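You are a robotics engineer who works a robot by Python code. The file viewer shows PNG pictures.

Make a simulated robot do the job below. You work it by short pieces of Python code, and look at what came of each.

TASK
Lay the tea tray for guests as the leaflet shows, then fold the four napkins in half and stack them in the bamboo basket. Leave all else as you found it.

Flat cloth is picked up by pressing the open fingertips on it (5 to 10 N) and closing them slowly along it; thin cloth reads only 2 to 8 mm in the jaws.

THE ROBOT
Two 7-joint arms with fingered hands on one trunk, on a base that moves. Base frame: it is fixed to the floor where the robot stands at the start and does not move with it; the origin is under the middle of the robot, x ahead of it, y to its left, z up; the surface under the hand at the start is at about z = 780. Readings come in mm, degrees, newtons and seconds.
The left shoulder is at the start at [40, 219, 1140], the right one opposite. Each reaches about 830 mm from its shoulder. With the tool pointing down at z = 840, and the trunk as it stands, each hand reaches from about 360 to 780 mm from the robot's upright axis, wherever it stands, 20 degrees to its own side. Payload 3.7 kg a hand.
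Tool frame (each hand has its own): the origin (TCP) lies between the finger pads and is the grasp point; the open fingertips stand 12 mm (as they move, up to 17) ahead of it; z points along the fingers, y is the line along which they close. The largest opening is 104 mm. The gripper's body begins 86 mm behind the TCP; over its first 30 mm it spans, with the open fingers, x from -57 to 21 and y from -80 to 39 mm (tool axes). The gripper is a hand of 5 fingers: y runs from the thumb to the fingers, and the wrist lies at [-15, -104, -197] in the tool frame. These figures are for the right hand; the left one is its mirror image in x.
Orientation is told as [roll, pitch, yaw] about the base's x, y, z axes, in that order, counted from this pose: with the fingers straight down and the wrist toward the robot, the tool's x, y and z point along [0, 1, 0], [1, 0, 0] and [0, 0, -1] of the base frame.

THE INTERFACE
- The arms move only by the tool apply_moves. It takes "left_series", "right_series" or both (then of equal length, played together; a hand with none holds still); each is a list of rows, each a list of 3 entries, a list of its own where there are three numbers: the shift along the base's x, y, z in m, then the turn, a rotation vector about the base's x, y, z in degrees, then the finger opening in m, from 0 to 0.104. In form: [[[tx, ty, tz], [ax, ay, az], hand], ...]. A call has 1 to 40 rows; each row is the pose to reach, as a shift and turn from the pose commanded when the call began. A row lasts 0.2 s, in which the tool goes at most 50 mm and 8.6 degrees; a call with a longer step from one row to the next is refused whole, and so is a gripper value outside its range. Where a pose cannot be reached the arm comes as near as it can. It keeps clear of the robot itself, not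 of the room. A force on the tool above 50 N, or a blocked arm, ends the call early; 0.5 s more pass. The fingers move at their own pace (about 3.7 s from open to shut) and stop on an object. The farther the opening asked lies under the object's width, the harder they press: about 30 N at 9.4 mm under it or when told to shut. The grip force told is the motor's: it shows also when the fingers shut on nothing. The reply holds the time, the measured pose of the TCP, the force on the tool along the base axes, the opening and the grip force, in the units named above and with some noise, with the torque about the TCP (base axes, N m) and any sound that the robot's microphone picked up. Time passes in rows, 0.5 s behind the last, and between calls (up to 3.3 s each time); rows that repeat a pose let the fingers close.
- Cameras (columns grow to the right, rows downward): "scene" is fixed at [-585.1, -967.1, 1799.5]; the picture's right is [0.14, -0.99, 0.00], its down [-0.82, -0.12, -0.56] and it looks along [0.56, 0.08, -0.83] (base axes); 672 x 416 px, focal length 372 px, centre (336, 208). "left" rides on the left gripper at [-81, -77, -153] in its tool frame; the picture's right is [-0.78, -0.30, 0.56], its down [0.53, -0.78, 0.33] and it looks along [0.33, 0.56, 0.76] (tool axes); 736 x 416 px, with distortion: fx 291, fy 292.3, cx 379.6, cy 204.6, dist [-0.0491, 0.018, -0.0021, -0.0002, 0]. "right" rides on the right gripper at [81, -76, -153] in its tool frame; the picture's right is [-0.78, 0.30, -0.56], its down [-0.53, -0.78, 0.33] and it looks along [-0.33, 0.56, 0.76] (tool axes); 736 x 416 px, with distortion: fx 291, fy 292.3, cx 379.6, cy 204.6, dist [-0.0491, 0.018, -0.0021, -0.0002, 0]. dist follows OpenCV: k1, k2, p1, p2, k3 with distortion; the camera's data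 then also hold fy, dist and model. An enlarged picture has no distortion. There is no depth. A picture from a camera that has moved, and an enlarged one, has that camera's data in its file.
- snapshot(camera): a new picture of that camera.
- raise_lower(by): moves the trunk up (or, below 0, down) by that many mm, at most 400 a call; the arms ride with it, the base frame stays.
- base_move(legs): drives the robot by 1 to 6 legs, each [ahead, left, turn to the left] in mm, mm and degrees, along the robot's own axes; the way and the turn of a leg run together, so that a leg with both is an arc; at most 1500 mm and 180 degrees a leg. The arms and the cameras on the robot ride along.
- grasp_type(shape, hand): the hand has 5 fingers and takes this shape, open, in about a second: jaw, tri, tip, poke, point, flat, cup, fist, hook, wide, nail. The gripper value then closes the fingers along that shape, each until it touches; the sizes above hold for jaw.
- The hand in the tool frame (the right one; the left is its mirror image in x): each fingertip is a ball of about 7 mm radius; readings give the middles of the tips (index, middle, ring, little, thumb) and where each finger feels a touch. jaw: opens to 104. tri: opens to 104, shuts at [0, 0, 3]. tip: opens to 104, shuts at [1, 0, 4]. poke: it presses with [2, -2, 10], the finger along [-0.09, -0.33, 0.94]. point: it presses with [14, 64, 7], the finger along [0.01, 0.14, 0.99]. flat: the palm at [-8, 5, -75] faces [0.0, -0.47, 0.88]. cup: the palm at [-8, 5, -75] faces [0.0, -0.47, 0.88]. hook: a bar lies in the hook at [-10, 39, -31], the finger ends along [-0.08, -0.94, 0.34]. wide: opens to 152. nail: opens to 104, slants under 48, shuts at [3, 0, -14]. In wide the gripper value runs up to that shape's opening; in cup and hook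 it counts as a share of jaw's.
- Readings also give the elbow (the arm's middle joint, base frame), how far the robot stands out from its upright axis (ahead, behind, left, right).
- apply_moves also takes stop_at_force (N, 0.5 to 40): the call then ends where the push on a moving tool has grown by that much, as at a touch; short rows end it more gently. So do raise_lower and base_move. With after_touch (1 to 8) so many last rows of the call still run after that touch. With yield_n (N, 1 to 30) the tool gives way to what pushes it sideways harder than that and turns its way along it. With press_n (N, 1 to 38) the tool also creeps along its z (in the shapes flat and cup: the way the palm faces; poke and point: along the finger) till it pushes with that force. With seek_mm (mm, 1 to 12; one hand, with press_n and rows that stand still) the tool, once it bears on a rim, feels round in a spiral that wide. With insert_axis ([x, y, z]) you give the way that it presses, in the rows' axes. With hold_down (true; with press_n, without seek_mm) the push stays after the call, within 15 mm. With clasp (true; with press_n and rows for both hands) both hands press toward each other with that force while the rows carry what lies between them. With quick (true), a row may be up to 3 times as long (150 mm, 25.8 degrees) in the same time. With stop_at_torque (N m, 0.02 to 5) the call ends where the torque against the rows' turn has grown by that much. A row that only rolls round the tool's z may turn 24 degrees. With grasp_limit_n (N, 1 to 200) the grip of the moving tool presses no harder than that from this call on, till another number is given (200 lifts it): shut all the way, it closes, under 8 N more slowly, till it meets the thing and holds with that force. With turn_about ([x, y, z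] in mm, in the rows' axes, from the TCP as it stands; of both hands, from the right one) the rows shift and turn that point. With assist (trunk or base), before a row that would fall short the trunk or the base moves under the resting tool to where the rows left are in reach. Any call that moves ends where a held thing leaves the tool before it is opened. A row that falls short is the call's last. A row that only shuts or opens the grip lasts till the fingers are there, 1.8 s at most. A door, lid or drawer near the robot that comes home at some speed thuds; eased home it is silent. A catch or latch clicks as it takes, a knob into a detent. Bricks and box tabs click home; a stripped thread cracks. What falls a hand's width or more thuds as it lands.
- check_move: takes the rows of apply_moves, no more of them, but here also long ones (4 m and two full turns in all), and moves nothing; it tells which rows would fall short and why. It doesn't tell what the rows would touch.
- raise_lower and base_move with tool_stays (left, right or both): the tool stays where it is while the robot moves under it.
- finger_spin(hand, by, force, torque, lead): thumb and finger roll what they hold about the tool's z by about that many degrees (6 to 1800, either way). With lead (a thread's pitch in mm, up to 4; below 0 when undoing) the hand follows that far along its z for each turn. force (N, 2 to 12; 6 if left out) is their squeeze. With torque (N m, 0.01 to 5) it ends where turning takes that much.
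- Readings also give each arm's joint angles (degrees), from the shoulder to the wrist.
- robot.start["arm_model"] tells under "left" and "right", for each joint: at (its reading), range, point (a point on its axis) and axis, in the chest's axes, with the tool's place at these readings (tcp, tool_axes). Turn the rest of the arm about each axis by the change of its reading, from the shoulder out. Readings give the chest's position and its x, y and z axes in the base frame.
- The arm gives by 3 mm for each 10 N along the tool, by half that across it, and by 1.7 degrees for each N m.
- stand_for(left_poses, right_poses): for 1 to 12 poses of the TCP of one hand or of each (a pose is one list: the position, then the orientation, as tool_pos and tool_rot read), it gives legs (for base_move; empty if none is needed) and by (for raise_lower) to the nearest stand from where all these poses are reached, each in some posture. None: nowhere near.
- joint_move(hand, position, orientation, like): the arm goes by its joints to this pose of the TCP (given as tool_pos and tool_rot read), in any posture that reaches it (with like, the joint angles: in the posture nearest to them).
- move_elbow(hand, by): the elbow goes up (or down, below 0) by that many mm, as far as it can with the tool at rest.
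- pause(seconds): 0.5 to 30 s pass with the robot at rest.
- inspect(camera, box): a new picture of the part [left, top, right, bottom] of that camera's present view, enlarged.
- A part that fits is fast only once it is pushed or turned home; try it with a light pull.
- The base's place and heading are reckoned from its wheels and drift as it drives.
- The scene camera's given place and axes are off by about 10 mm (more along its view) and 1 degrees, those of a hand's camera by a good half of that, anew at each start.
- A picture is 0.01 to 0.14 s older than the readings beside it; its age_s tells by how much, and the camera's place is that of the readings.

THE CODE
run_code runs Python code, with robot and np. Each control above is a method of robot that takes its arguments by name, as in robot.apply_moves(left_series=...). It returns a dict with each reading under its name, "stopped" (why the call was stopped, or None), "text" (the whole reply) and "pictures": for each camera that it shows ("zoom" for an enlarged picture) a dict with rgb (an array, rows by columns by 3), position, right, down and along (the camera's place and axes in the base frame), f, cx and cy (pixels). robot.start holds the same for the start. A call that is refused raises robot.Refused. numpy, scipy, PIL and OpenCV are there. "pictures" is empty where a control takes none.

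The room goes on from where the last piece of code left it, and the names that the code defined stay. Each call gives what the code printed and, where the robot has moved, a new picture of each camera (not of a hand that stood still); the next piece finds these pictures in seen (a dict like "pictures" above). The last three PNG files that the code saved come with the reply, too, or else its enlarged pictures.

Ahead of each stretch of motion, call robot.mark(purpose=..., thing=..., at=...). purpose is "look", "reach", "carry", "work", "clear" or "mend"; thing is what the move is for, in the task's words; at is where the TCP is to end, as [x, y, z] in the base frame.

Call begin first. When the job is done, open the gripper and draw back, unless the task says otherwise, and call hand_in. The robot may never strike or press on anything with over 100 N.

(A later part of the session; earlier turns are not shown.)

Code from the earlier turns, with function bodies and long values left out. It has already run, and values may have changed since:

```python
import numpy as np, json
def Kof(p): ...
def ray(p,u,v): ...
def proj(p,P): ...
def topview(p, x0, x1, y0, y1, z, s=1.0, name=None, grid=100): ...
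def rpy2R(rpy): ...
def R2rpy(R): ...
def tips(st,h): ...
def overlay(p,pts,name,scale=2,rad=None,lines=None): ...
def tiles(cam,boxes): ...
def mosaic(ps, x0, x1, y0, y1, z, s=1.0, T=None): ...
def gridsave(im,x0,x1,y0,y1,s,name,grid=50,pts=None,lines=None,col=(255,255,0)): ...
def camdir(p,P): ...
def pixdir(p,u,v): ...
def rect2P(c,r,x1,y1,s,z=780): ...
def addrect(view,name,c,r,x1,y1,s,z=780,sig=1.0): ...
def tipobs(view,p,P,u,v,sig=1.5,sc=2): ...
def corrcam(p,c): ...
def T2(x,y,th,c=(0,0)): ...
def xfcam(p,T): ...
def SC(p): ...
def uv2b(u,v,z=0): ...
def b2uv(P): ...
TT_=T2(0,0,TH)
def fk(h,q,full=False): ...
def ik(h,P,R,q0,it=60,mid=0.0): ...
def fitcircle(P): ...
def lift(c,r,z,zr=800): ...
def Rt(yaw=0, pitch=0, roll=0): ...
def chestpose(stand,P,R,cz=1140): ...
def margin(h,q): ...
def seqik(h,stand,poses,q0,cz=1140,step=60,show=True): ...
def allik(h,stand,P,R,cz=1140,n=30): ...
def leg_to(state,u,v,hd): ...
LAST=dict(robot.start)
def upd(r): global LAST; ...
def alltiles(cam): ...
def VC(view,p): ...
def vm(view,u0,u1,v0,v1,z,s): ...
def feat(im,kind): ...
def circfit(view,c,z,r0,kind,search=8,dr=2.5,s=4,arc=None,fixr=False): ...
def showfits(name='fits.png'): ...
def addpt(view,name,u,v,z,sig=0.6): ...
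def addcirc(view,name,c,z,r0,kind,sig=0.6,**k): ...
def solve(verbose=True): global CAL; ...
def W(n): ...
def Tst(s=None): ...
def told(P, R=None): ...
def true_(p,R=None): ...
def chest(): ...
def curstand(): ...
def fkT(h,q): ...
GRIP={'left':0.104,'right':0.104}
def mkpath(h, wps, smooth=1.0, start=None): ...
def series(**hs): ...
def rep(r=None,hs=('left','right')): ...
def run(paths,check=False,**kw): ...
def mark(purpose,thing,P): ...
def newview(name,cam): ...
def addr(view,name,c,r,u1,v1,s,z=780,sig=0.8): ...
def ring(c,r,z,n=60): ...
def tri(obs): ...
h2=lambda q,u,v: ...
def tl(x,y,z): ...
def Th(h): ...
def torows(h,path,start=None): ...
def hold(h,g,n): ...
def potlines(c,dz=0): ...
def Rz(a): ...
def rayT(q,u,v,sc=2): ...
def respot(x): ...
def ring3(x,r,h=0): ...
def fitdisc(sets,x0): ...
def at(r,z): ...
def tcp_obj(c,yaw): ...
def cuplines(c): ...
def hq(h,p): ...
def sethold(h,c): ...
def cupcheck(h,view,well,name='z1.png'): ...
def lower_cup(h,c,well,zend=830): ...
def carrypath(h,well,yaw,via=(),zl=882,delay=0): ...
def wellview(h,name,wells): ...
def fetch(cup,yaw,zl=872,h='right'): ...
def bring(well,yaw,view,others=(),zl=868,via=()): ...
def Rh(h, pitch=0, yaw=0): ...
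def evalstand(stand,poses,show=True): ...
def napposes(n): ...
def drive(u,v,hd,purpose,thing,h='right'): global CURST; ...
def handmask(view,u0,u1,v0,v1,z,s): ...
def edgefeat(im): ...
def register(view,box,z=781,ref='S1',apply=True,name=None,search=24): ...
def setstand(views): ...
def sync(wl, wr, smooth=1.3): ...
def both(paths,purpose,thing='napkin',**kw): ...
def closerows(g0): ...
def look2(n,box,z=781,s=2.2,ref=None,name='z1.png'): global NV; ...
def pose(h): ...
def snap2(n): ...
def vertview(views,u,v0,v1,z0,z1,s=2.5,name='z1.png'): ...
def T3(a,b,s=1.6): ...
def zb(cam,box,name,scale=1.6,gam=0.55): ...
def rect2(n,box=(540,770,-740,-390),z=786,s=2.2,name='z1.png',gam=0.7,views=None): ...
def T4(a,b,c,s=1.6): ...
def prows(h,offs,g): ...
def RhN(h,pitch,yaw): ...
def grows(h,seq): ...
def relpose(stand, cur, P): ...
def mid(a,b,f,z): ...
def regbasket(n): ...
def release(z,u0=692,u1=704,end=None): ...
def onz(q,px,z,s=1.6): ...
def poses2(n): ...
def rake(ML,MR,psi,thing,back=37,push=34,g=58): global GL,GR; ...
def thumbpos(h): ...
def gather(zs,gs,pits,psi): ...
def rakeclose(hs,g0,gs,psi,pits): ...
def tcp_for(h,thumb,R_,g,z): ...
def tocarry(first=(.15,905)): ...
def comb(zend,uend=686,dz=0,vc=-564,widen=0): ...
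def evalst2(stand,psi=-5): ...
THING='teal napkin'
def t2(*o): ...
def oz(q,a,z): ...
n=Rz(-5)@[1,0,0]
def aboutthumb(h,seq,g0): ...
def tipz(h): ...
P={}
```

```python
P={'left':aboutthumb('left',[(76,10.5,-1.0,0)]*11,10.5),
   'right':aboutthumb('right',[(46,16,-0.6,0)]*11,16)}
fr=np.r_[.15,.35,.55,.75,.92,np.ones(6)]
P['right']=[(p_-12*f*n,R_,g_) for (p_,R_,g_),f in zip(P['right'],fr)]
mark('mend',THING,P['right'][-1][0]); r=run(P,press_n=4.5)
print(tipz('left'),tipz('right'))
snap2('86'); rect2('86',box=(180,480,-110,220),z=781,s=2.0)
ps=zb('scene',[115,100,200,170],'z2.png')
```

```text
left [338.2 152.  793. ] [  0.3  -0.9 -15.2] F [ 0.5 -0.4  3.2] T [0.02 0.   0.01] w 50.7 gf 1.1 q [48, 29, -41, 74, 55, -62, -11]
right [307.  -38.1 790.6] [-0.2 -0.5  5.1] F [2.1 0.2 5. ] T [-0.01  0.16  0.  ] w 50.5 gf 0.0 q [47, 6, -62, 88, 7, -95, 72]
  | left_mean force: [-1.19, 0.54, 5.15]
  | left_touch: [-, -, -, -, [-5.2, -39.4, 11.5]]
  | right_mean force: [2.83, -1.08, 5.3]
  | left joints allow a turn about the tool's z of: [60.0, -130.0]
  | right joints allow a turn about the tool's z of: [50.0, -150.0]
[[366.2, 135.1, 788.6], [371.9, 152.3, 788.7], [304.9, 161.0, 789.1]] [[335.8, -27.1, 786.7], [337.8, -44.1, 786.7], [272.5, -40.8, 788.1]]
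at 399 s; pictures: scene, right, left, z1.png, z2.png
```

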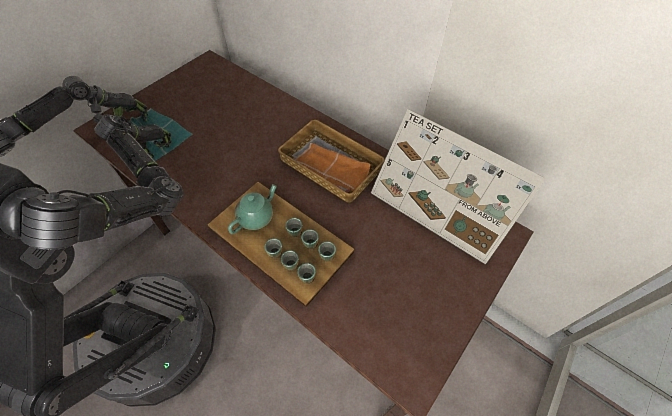

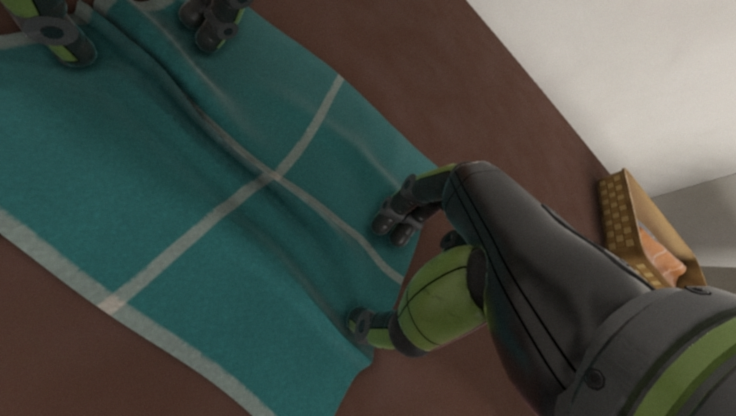

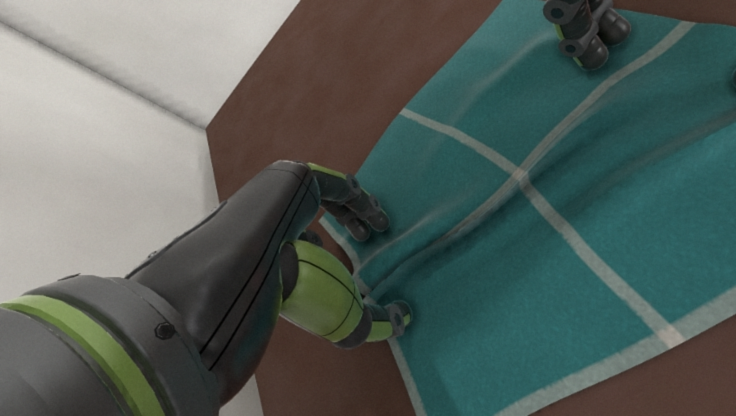

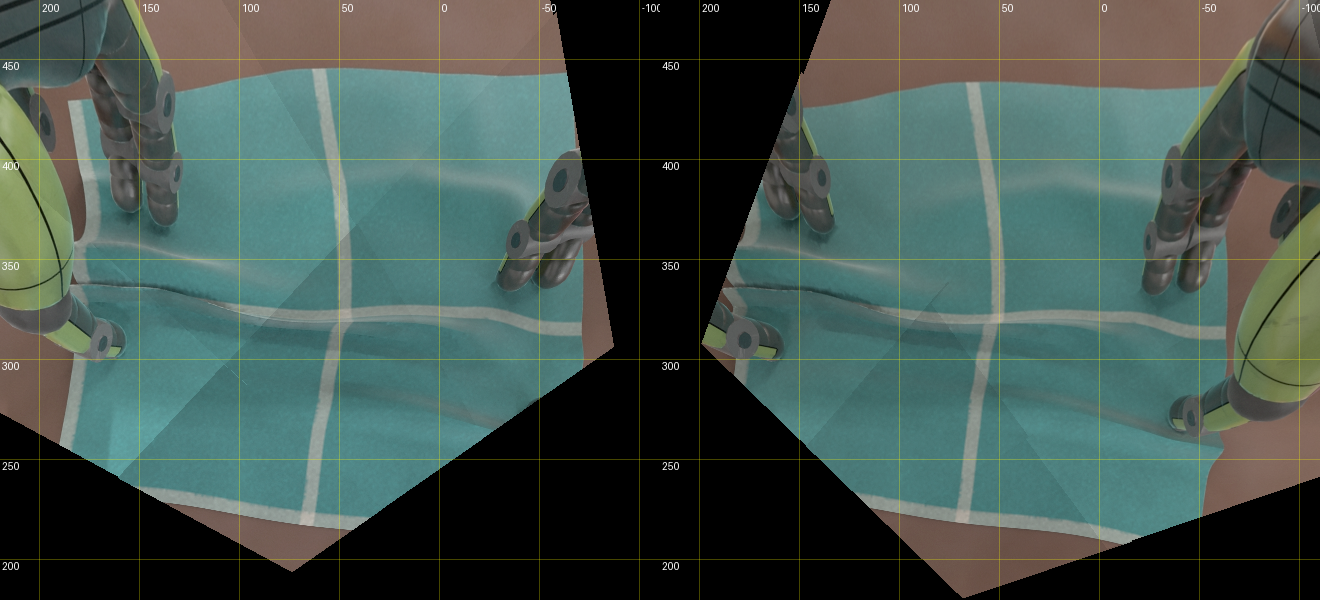

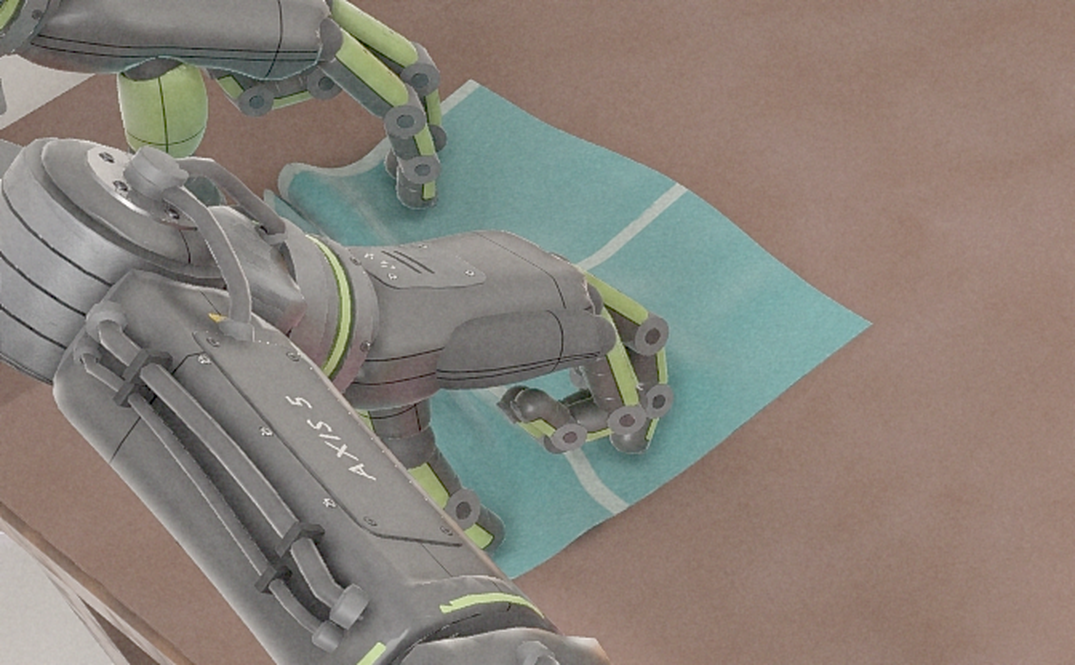

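```python
pl_=aboutthumb('left',[(52,52,pi,dz) for pi,dz in((-3.5,0.3),(-6,0.6),(-6,0.6))],52)
Pb,Rb,_=pl_[-1]
pl_+=[(Pb-52*f*n,Rb,.052) for f in(.08,.24,.42,.6,.78,.93,1)]
mark('mend',THING,pl_[-1][0]); r=run({'left':pl_},press_n=3.5); rep(None,['right'])
print(tipz('left'),tipz('right'))
snap2('87'); rect2('87',box=(160,480,-110,220),z=781,s=2.0)
ps=zb('scene',[100,100,200,175],'z2.png')
```

```text
left [287.3 155.6 795.8] [  1.2  -5.9 -15.2] F [ 4.1 -1.1  5.5] T [ 0.05  0.16 -0.02] w 52.2 gf 0.0 q [38, 39, -38, 90, 54, -58, -6]
  | left_touch: [-, -, -, -, [-4.1, -37.7, 12.1]]
  | left joints allow a turn about the tool's z of: [100.0, -190.0]
right [304.1 -37.9 789.8] [-0.3 -0.3  5.3] F [-1.9 -0.5  4.5] T [-0.03  0.19  0.02] w 47.1 gf 0.1 q [46, 5, -62, 88, 7, -95, 72]
[[317.2, 137.2, 794.6], [321.3, 155.9, 794.4], [254.6, 164.5, 788.9]] [[332.8, -26.8, 785.8], [334.9, -43.8, 785.8], [272.0, -40.7, 786.6]]
at 402 s; pictures: scene, right, left, z1.png, z2.png
```

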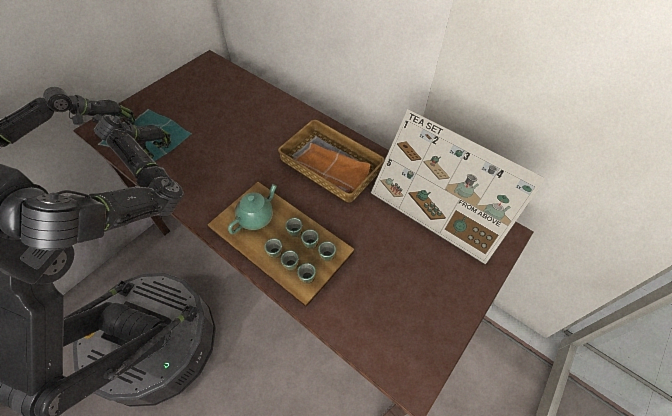

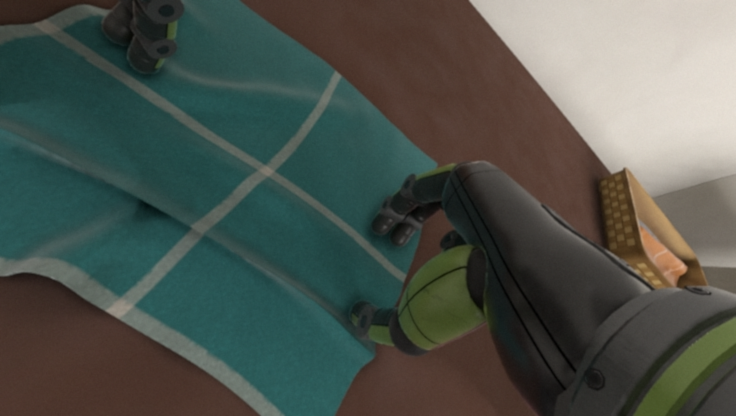

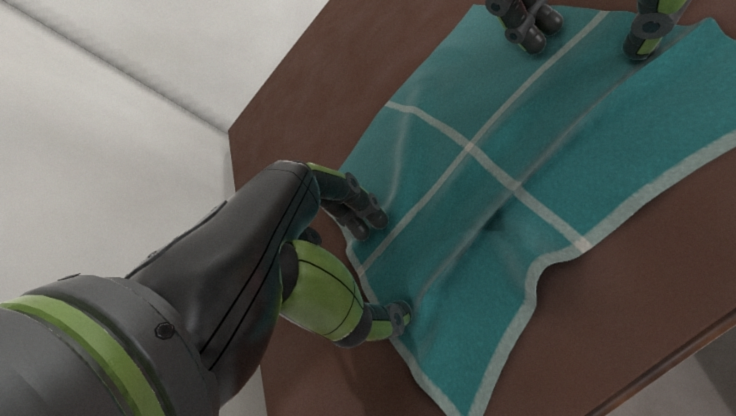

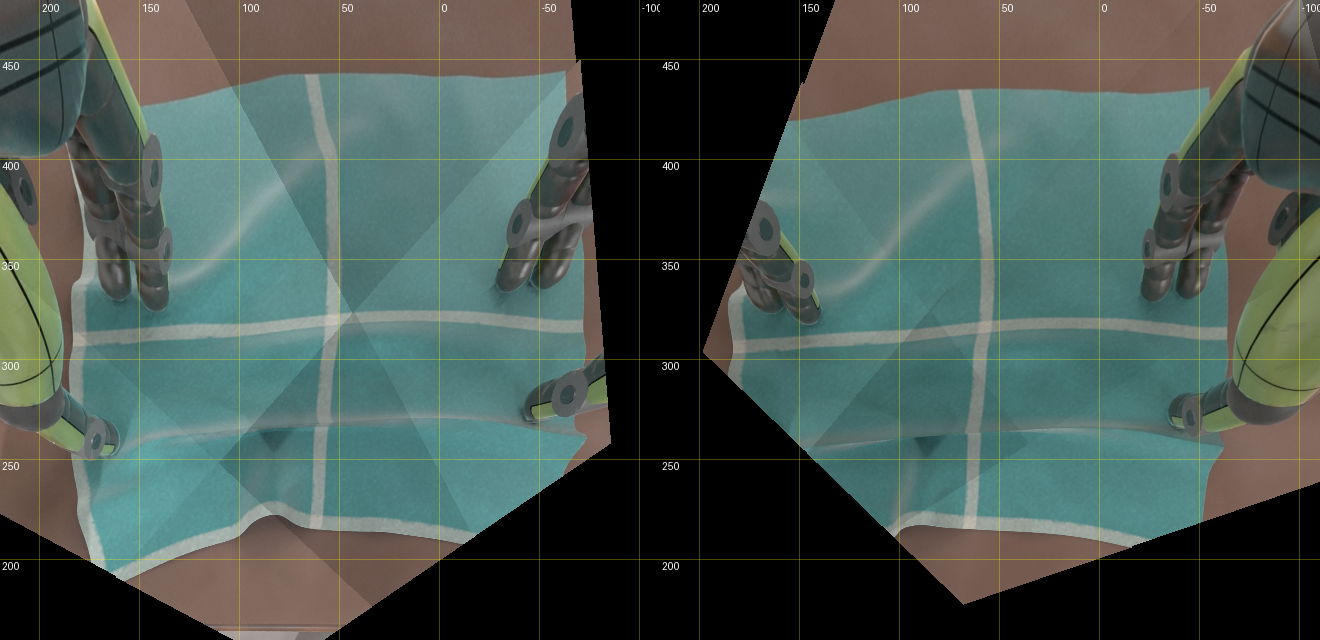

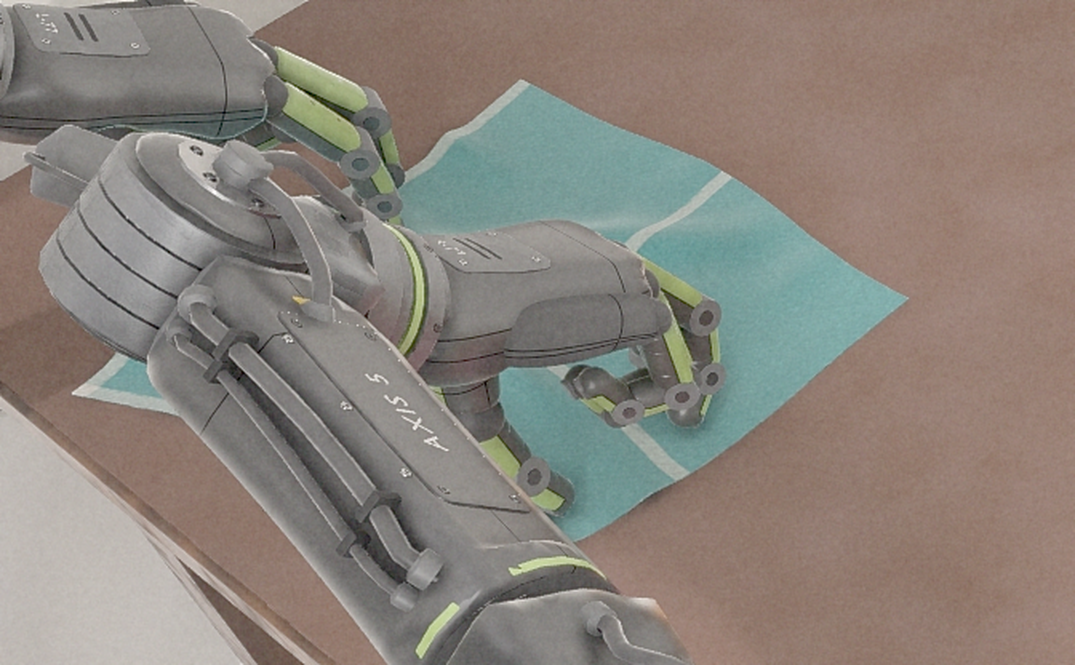

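```python
g=38; GL=RhN('left',0,2); GR=RhN('right',1.2,2)
T={'left':np.array([305.,155,793.6]),'right':np.array([312.5,-39,790.8])}
L0,Rl0=pose('left'); R0,Rr0=pose('right')
P=sync([(L0+[0,0,14],Rl0,52,12),(T['left']+[0,0,16],GL,g,14),(T['left']+[0,0,6],GL,g,7),(T['left'],GL,g,5)],[(R0+[0,0,12],Rr0,46,12),(T['right']+[0,0,14],GR,g,14),(T['right']+[0,0,6],GR,g,7),(T['right'],GR,g,5)],smooth=0.7)
both(P,'reach',THING)
F0={h:(np.array(LAST[h+'_force']),np.array(LAST[h+'_torque'])) for h in P}
mark('work',THING,T['right'])
r=upd(robot.apply_moves(left_series=hold('left',g,4),right_series=hold('right',g,4),press_n=5)); rep(r)
print(tipz('left'),tipz('right'))
snap2('88'); rect2('88',box=(200,420,-110,220),z=781,s=2.0)
pr=zb('right',[0,0,260,147],'z2.png'); pl2=zb('left',[500,0,736,133],'z3.png')
```

```text
left [304.  155.5 792.5] [-0.1 -0.4 -7.7] F [ 0.3 -0.1  4. ] T [-0.01 -0.12  0.02] w 37.2 gf 0.1 q [42, 34, -40, 85, 48, -64, 3]
right [313.9 -38.9 790.3] [ 0.2  0.8 11.7] F [-0.   1.1  2.7] T [-0.04 -0.05  0.  ] w 38.4 gf 0.1 q [47, 8, -61, 88, 11, -90, 66]
  | left joints allow a turn about the tool's z of: [80.0, -140.0]
  | right joints allow a turn about the tool's z of: [60.0, -140.0]
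elbows [-87. 220. 950.] [ 161. -361.  931.]
left [304.5 155.5 792.7] [-0.2 -0.1 -7.7] F [ 0.7 -0.9  6. ] T [ 0.02  0.18 -0.01] w 37.6 gf 0.1 q [42, 34, -40, 85, 48, -64, 2]
right [313.9 -39.1 790.2] [ 0.3  0.6 11.8] F [-0.3  1.1  5. ] T [-0.02 -0.1   0.02] w 38.7 gf 0.0 q [47, 8, -61, 88, 11, -90, 66]
  | left_mean force: [0.52, -0.42, 5.21]
  | left_touch: [-, -, -, -, [-3.8, -31.5, 11.6]]
  | right_mean force: [0.42, 0.72, 4.06]
  | left joints allow a turn about the tool's z of: [80.0, -140.0]
  | right joints allow a turn about the tool's z of: [60.0, -130.0]
[[329.7, 143.6, 788.4], [331.7, 160.4, 788.9], [277.2, 159.1, 789.6]] [[336.7, -26.3, 786.3], [340.5, -43.0, 785.9], [288.4, -44.0, 787.7]]
at 405 s; pictures: scene, right, left, z1.png, z2.png, z3.png
```

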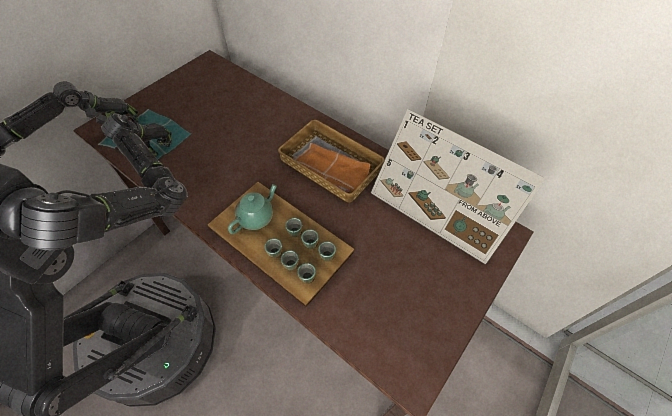

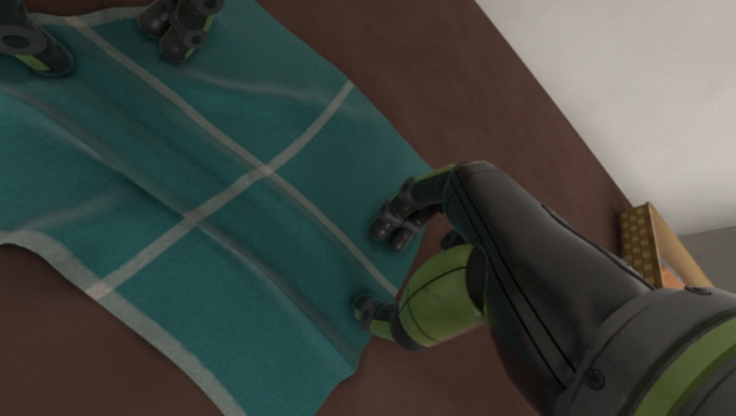

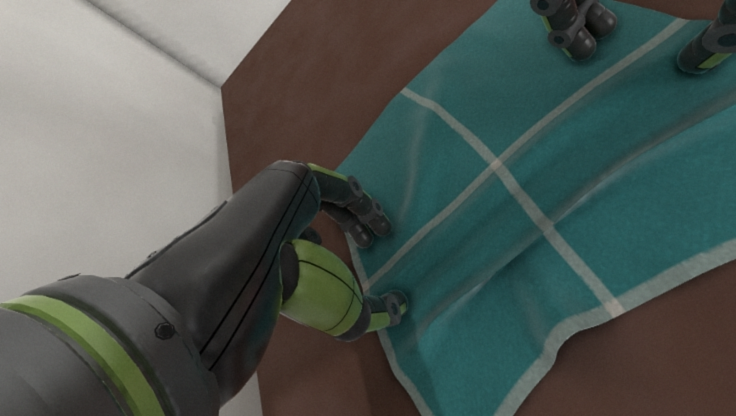

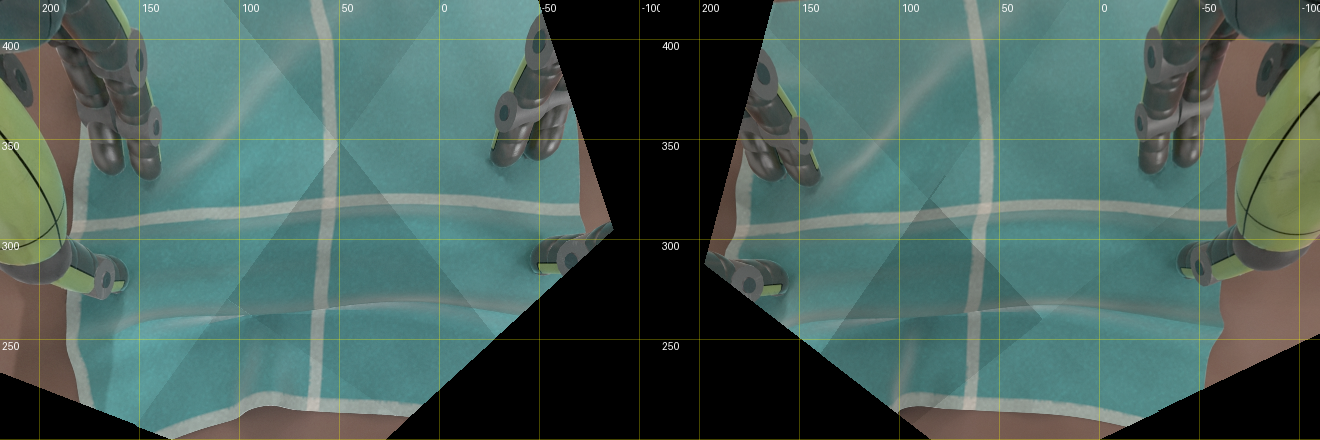

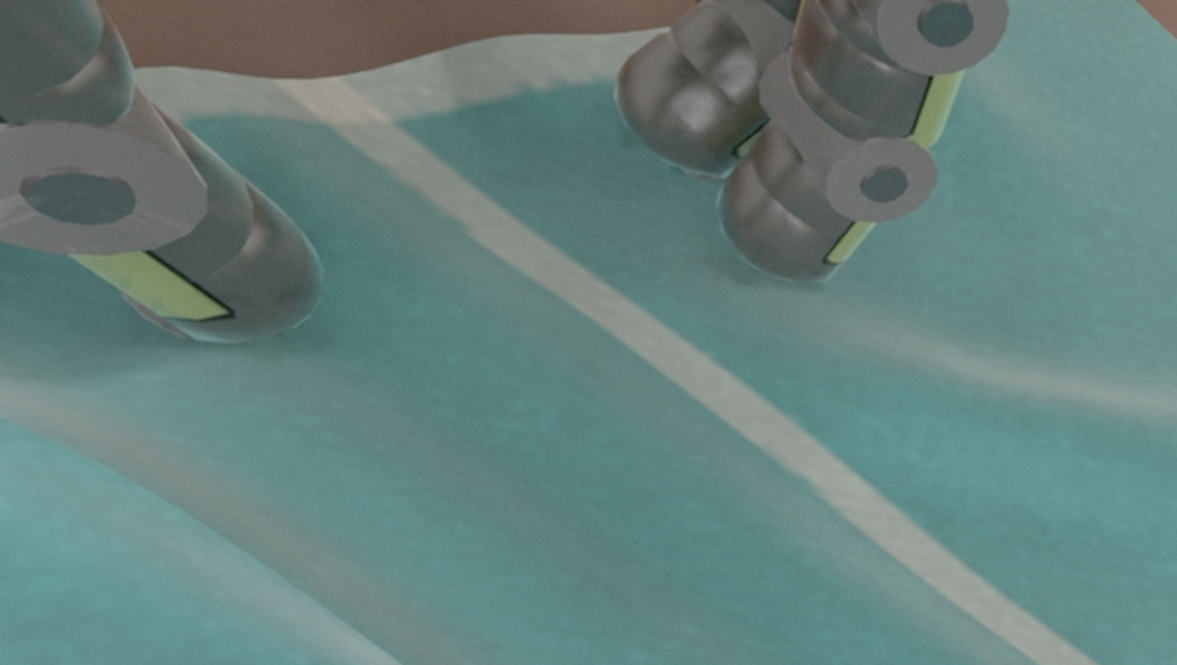

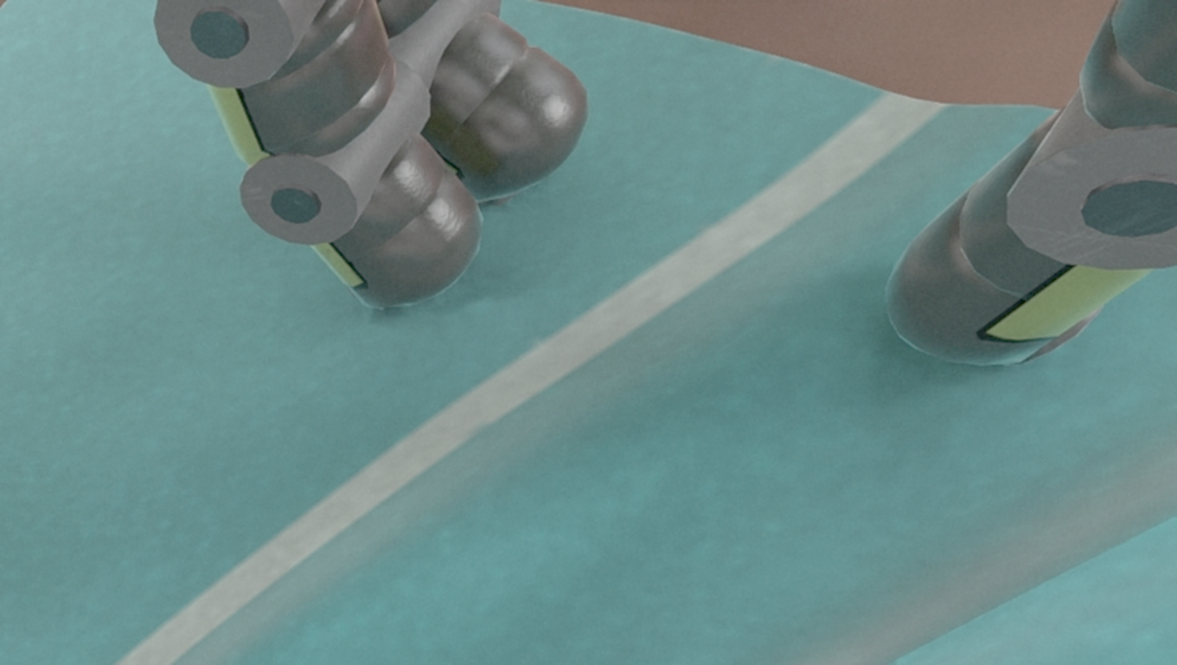

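```python
mark('work',THING,T['right'])
rv=(TT_[:3,:3]@np.array([0,-0.35,0])).tolist()
rr=[[[0,0,0],rv,.038]]+[[[0,0,0],rv,.013]]*2
ll=[[[0,0,0],[0,0,0],.038]]+[[[0,0,0],[0,0,0],.013]]*2
GRIP['left']=GRIP['right']=.013
r=upd(robot.apply_moves(left_series=ll,right_series=rr,press_n=4.5)); rep(r)
print(tipz('left'),tipz('right'))
snap2('89'); rect2('89',box=(180,460,-110,220),z=781,s=2.0)
pr=zb('right',[0,0,260,147],'z2.png'); pl2=zb('left',[500,0,736,133],'z3.png')
```

```text
left [304.8 155.7 791.8] [-0.2 -0.4 -7.7] F [ 1.4 -0.4  6.5] T [ 0.05 -0.01  0.02] w 7.5 gf 1.0 q [42, 34, -39, 85, 48, -64, 2]
right [314.7 -39.  789.5] [ 0.5  0.4 11.7] F [0.8 0.1 4.4] T [ 0.01 -0.02 -0.02] w 6.1 gf 1.8 q [47, 8, -61, 88, 11, -90, 66]
  | left_mean force: [1.32, -1.26, 5.6]
  | right_mean force: [-0.27, 0.26, 5.37]
  | left joints allow a turn about the tool's z of: [80.0, -140.0]
  | right joints allow a turn about the tool's z of: [60.0, -130.0]
[[312.7, 146.7, 788.7], [316.3, 163.6, 788.5], [299.3, 155.6, 791.0]] [[321.2, -27.9, 786.1], [324.9, -46.7, 786.5], [305.8, -39.6, 787.8]]
at 407 s; pictures: scene, right, left, z1.png, z2.png, z3.png
```

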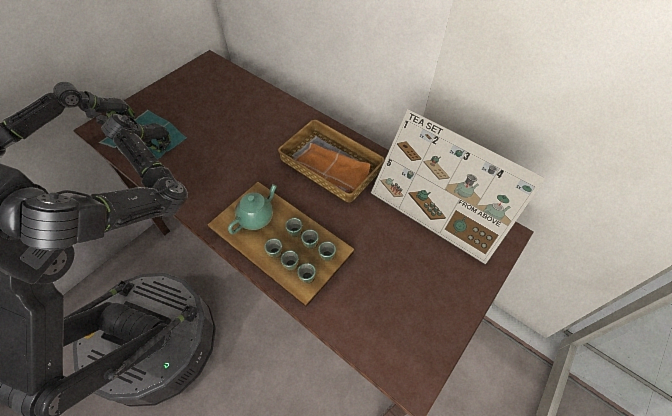

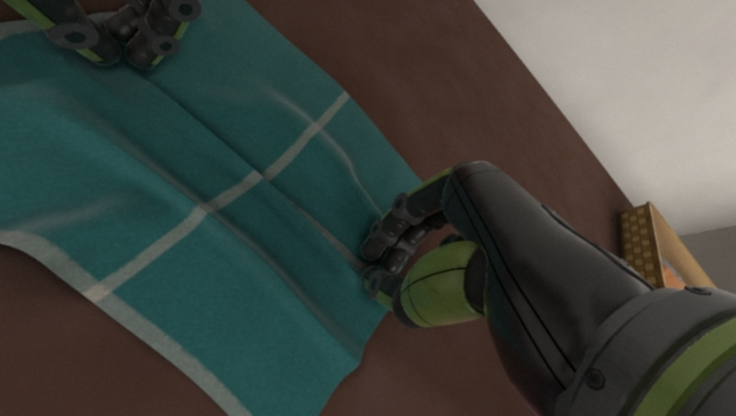

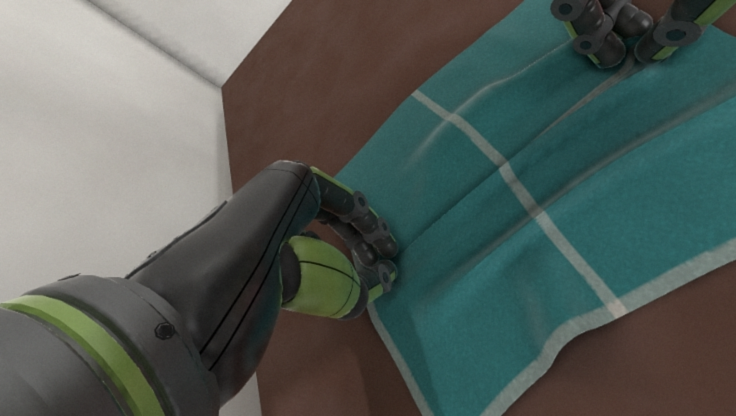

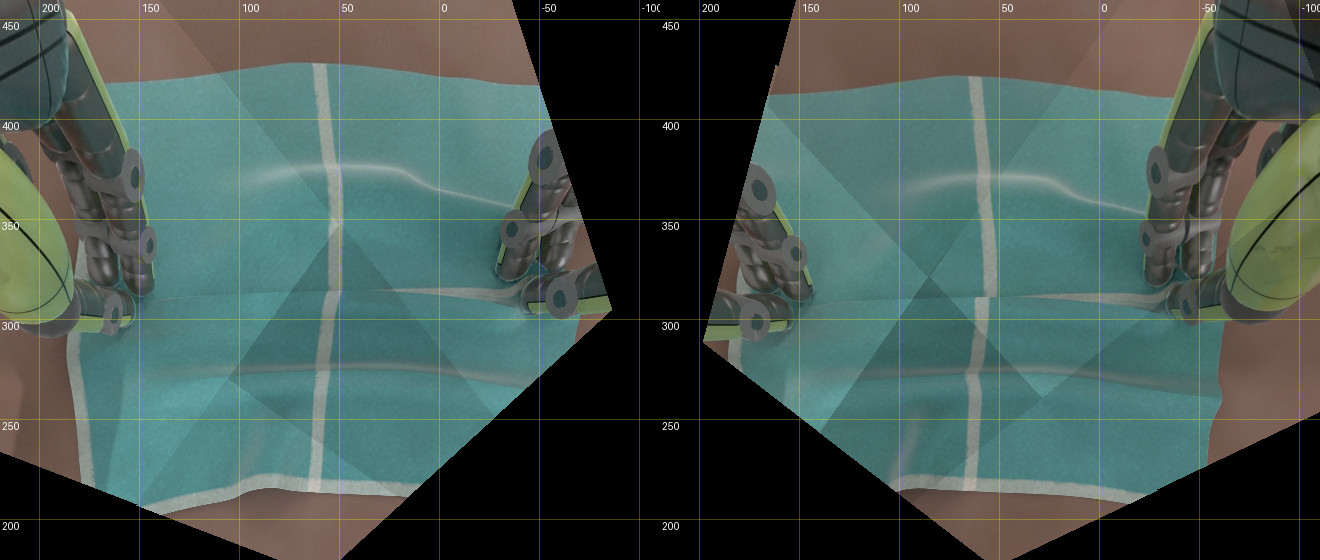

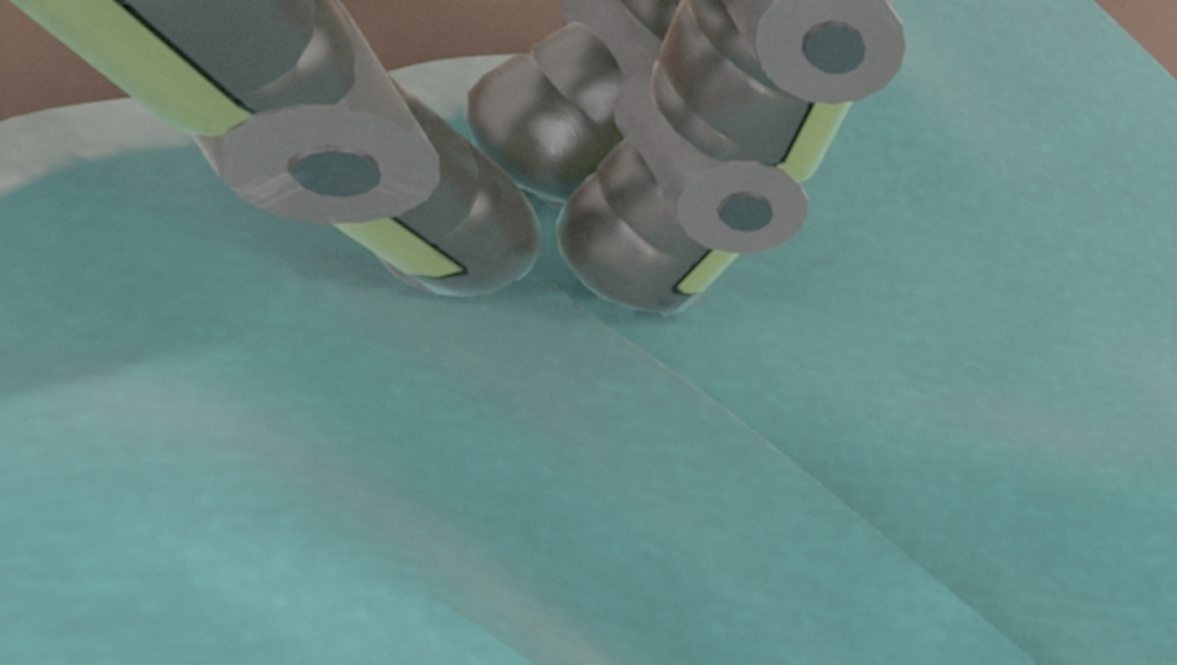

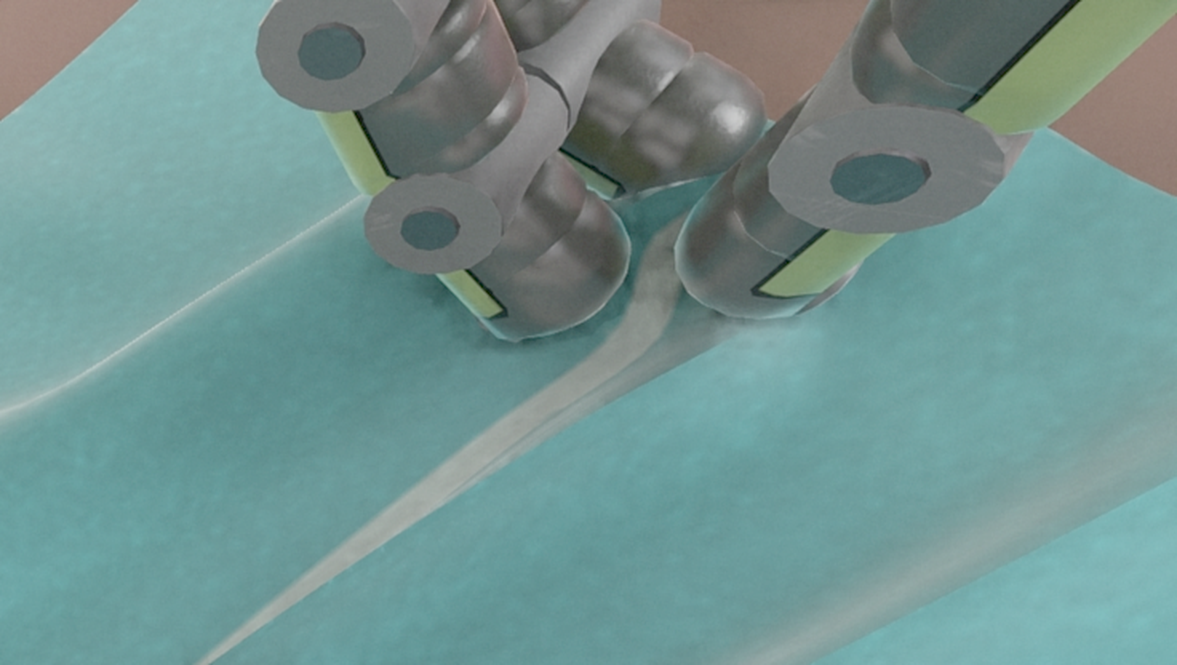

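```python
g=52; psi=1; n=Rz(psi)@[1,0,0]; GL=RhN('left',-6,psi); GR=RhN('right',-6,psi); T={}
for h,M,R_,z in(('left',(273,157),GL,796.8),('right',(272,-38),GR,794.6)):
    p_=np.r_[M,0]-R_@np.array([0,-(g/2+8),3]); p_[2]=z; T[h]=p_
L0,Rl0=pose('left'); R0,Rr0=pose('right'); print(T)
P=sync([(L0+[0,0,9],Rl0,g,5),(T['left']+[0,0,20],GL,g,5,3),(T['left']+[0,0,16],GL,g,5,2.5),(T['left'],GL,g,8)],[(R0+[0,0,9],Rr0,g,5),(T['right']+[0,0,20],GR,g,5,3),(T['right']+[0,0,16],GR,g,5,2.5),(T['right'],GR,g,8)],smooth=0.7)
both(P,'mend',THING)
fr=[0,0,.15,.42,.72,.93,1]
mark('mend',THING,T['right']-24*n)
r=upd(robot.apply_moves(left_series=prows('left',[-25*f*n for f in fr],g),right_series=prows('right',[-22*f*n for f in fr],g),press_n=3.5)); rep(r)
print(tipz('left'),tipz('right'))
snap2('90'); rect2('90',box=(160,460,-110,220),z=781,s=2.0)
pr=zb('right',[0,0,260,147],'z2.png'); ps=zb('scene',[100,100,200,175],'z3.png')
```

```text
{'left': array([306.08, 151.67, 796.8 ]), 'right': array([304.88, -31.52, 794.6 ])}
left [304.8 151.4 795.4] [ 1.2 -5.5 -9.3] F [-0.4  0.   4.3] T [ 0.    0.14 -0.02] w 52.9 gf 0.1 q [39, 35, -38, 89, 47, -59, 2]
right [303.5 -32.  793.3] [-1.  -5.5 11.3] F [-0.4  0.5  2.2] T [-0.03  0.08 -0.03] w 52.9 gf 0.2 q [46, 7, -65, 91, 3, -91, 70]
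  | left_touch: [-, -, -, -, [-3.1, -39.6, 11.8]]
  | left joints allow a turn about the tool's z of: [90.0, -160.0]
  | right joints allow a turn about the tool's z of: [50.0, -160.0]
elbows [-102.  223.  944.] [ 155. -357.  925.]
left [281.7 150.8 794.8] [ 1.2 -5.6 -9.3] F [ 3.  -0.5  4.4] T [0.02 0.13 0.  ] w 52.0 gf 0.0 q [36, 39, -37, 95, 47, -59, 4]
right [283.6 -32.4 792.7] [-0.9 -5.5 11.1] F [ 3.5 -0.   5.4] T [0.03 0.18 0.04] w 51.3 gf 0.1 q [44, 6, -66, 94, 2, -94, 71]
  | left_touch: [-, -, -, -, [-3.7, -37.3, 10.7]]
  | right_touch: [-, -, -, -, [3.4, -35.0, 11.6]]
  | left joints allow a turn about the tool's z of: [120.0, -190.0]
  | right joints allow a turn about the tool's z of: [50.0, -170.0]
[[312.2, 136.9, 793.7], [316.2, 154.7, 794.1], [249.2, 156.0, 789.1]] [[314.9, -17.0, 791.5], [318.2, -35.0, 792.7], [252.0, -38.5, 786.8]]
at 412 s; pictures: scene, right, left, z1.png, z2.png, z3.png
```

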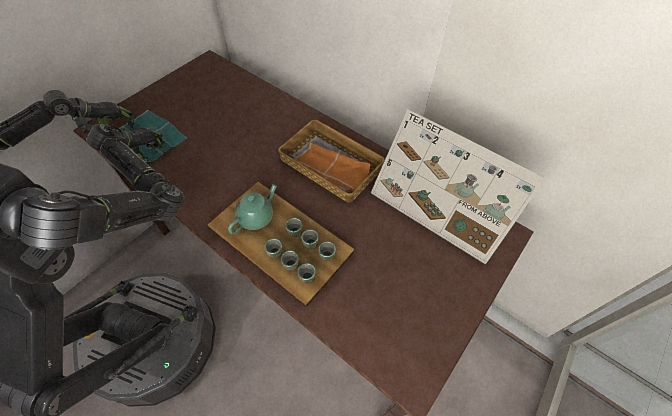

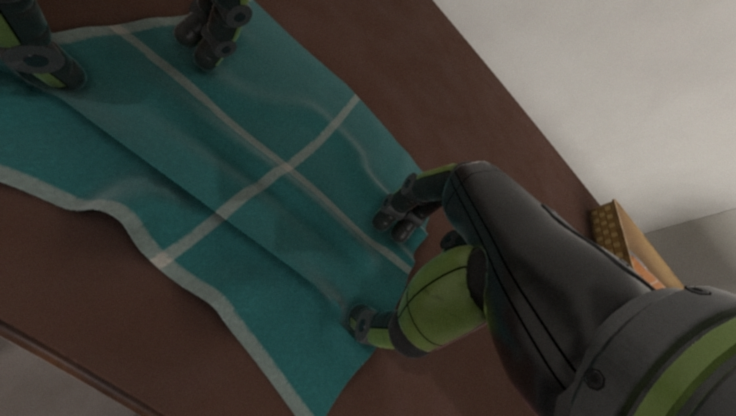

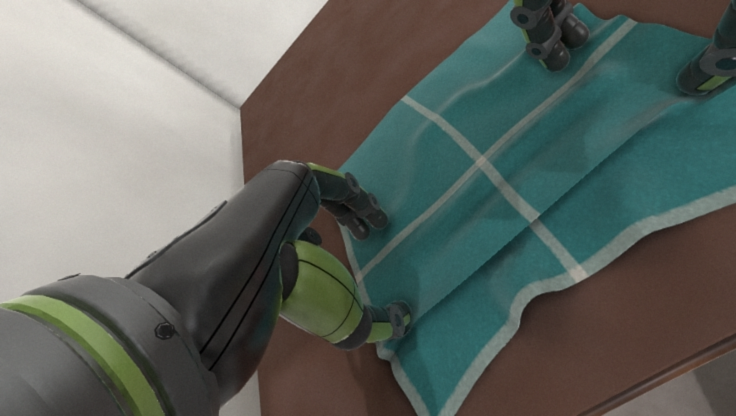

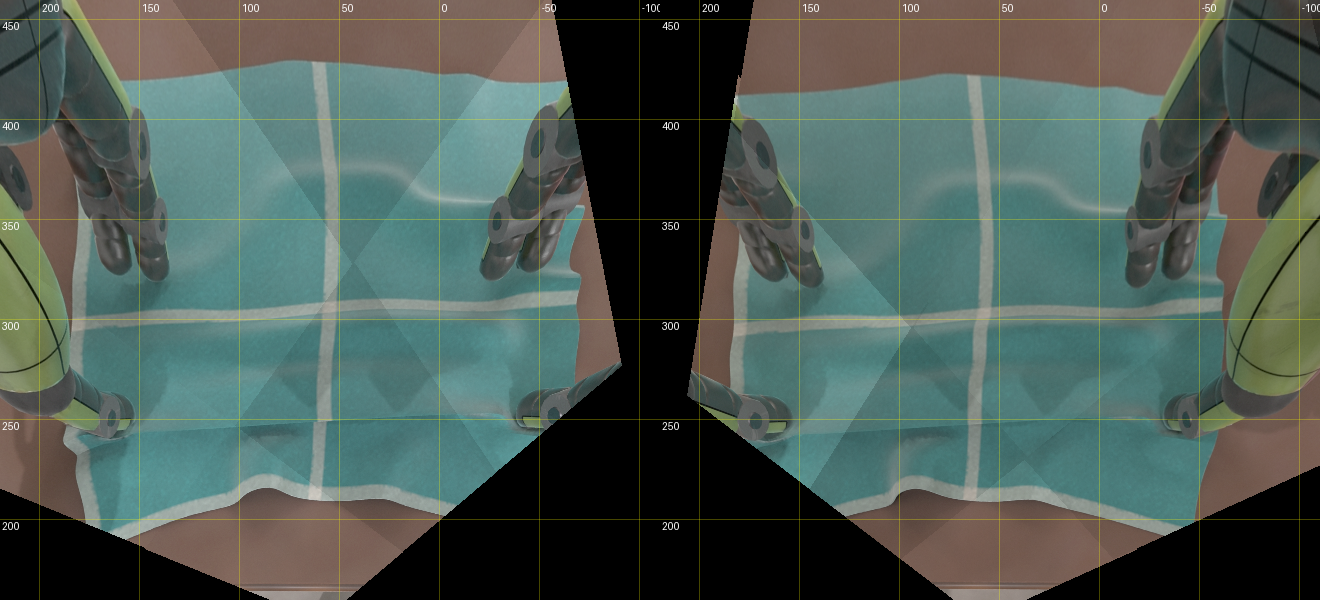

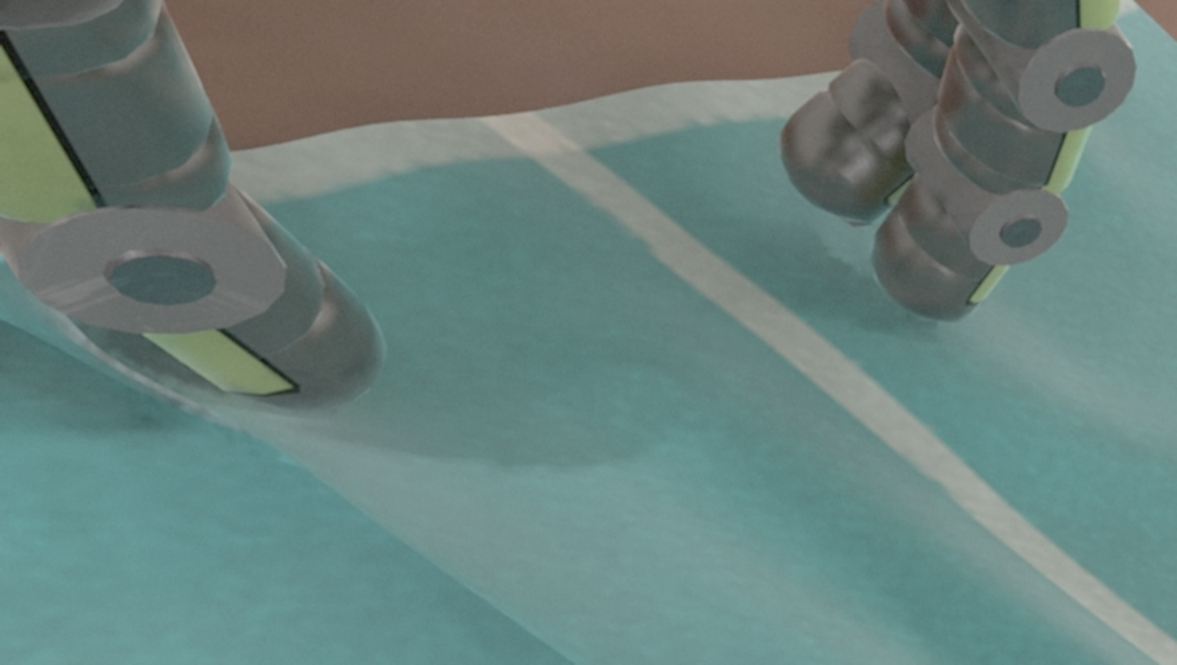

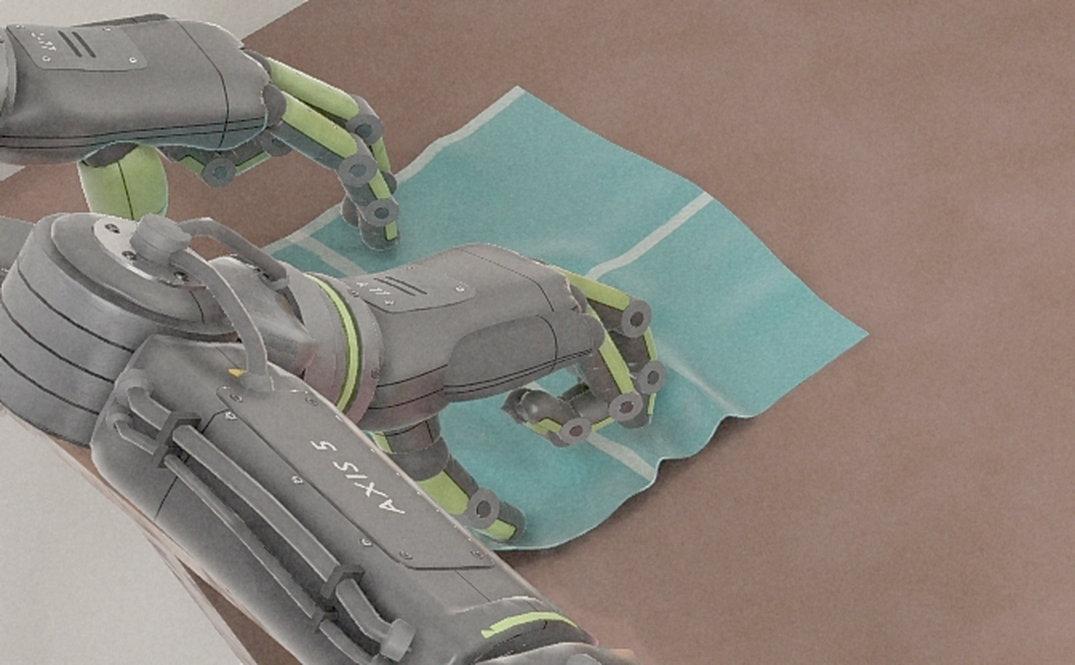

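```python
fr=[0,.18,.48,.78,.95,1]
mark('mend',THING,pose('right')[0]-22*n)
r=upd(robot.apply_moves(left_series=prows('left',[-9*f*n for f in fr],g),right_series=prows('right',[-22*f*n for f in fr],g),press_n=3.5)); rep(r)
print(tipz('left'),tipz('right'))
snap2('91'); rect2('91',box=(150,450,-110,220),z=781,s=2.0)
pl2=zb('left',[480,0,736,170],'z2.png'); ps=zb('scene',[100,100,200,175],'z3.png')
```

```text
left [271.2 150.6 794.5] [ 1.2 -5.4 -9.3] F [ 2.3 -1.   1.9] T [0.03 0.06 0.01] w 52.6 gf 0.1 q [34, 40, -37, 97, 46, -60, 5]
right [261.5 -32.6 793.6] [-1.3 -5.5 11.1] F [2.4 0.8 5.1] T [-0.02  0.16 -0.02] w 53.2 gf 0.0 q [43, 6, -67, 97, 0, -97, 72]
  | left_touch: [-, -, -, -, [-3.4, -38.9, 11.0]]
  | right_touch: [-, -, -, -, [4.4, -38.0, 12.0]]
  | left joints allow a turn about the tool's z of: [160.0, -140.0]
  | right joints allow a turn about the tool's z of: [40.0, -190.0]
[[301.8, 136.8, 793.3], [305.8, 154.6, 793.6], [236.6, 156.3, 789.3]] [[292.9, -17.2, 792.3], [296.1, -35.2, 793.6], [229.3, -39.6, 786.7]]
at 414 s; pictures: scene, right, left, z1.png, z2.png, z3.png
```

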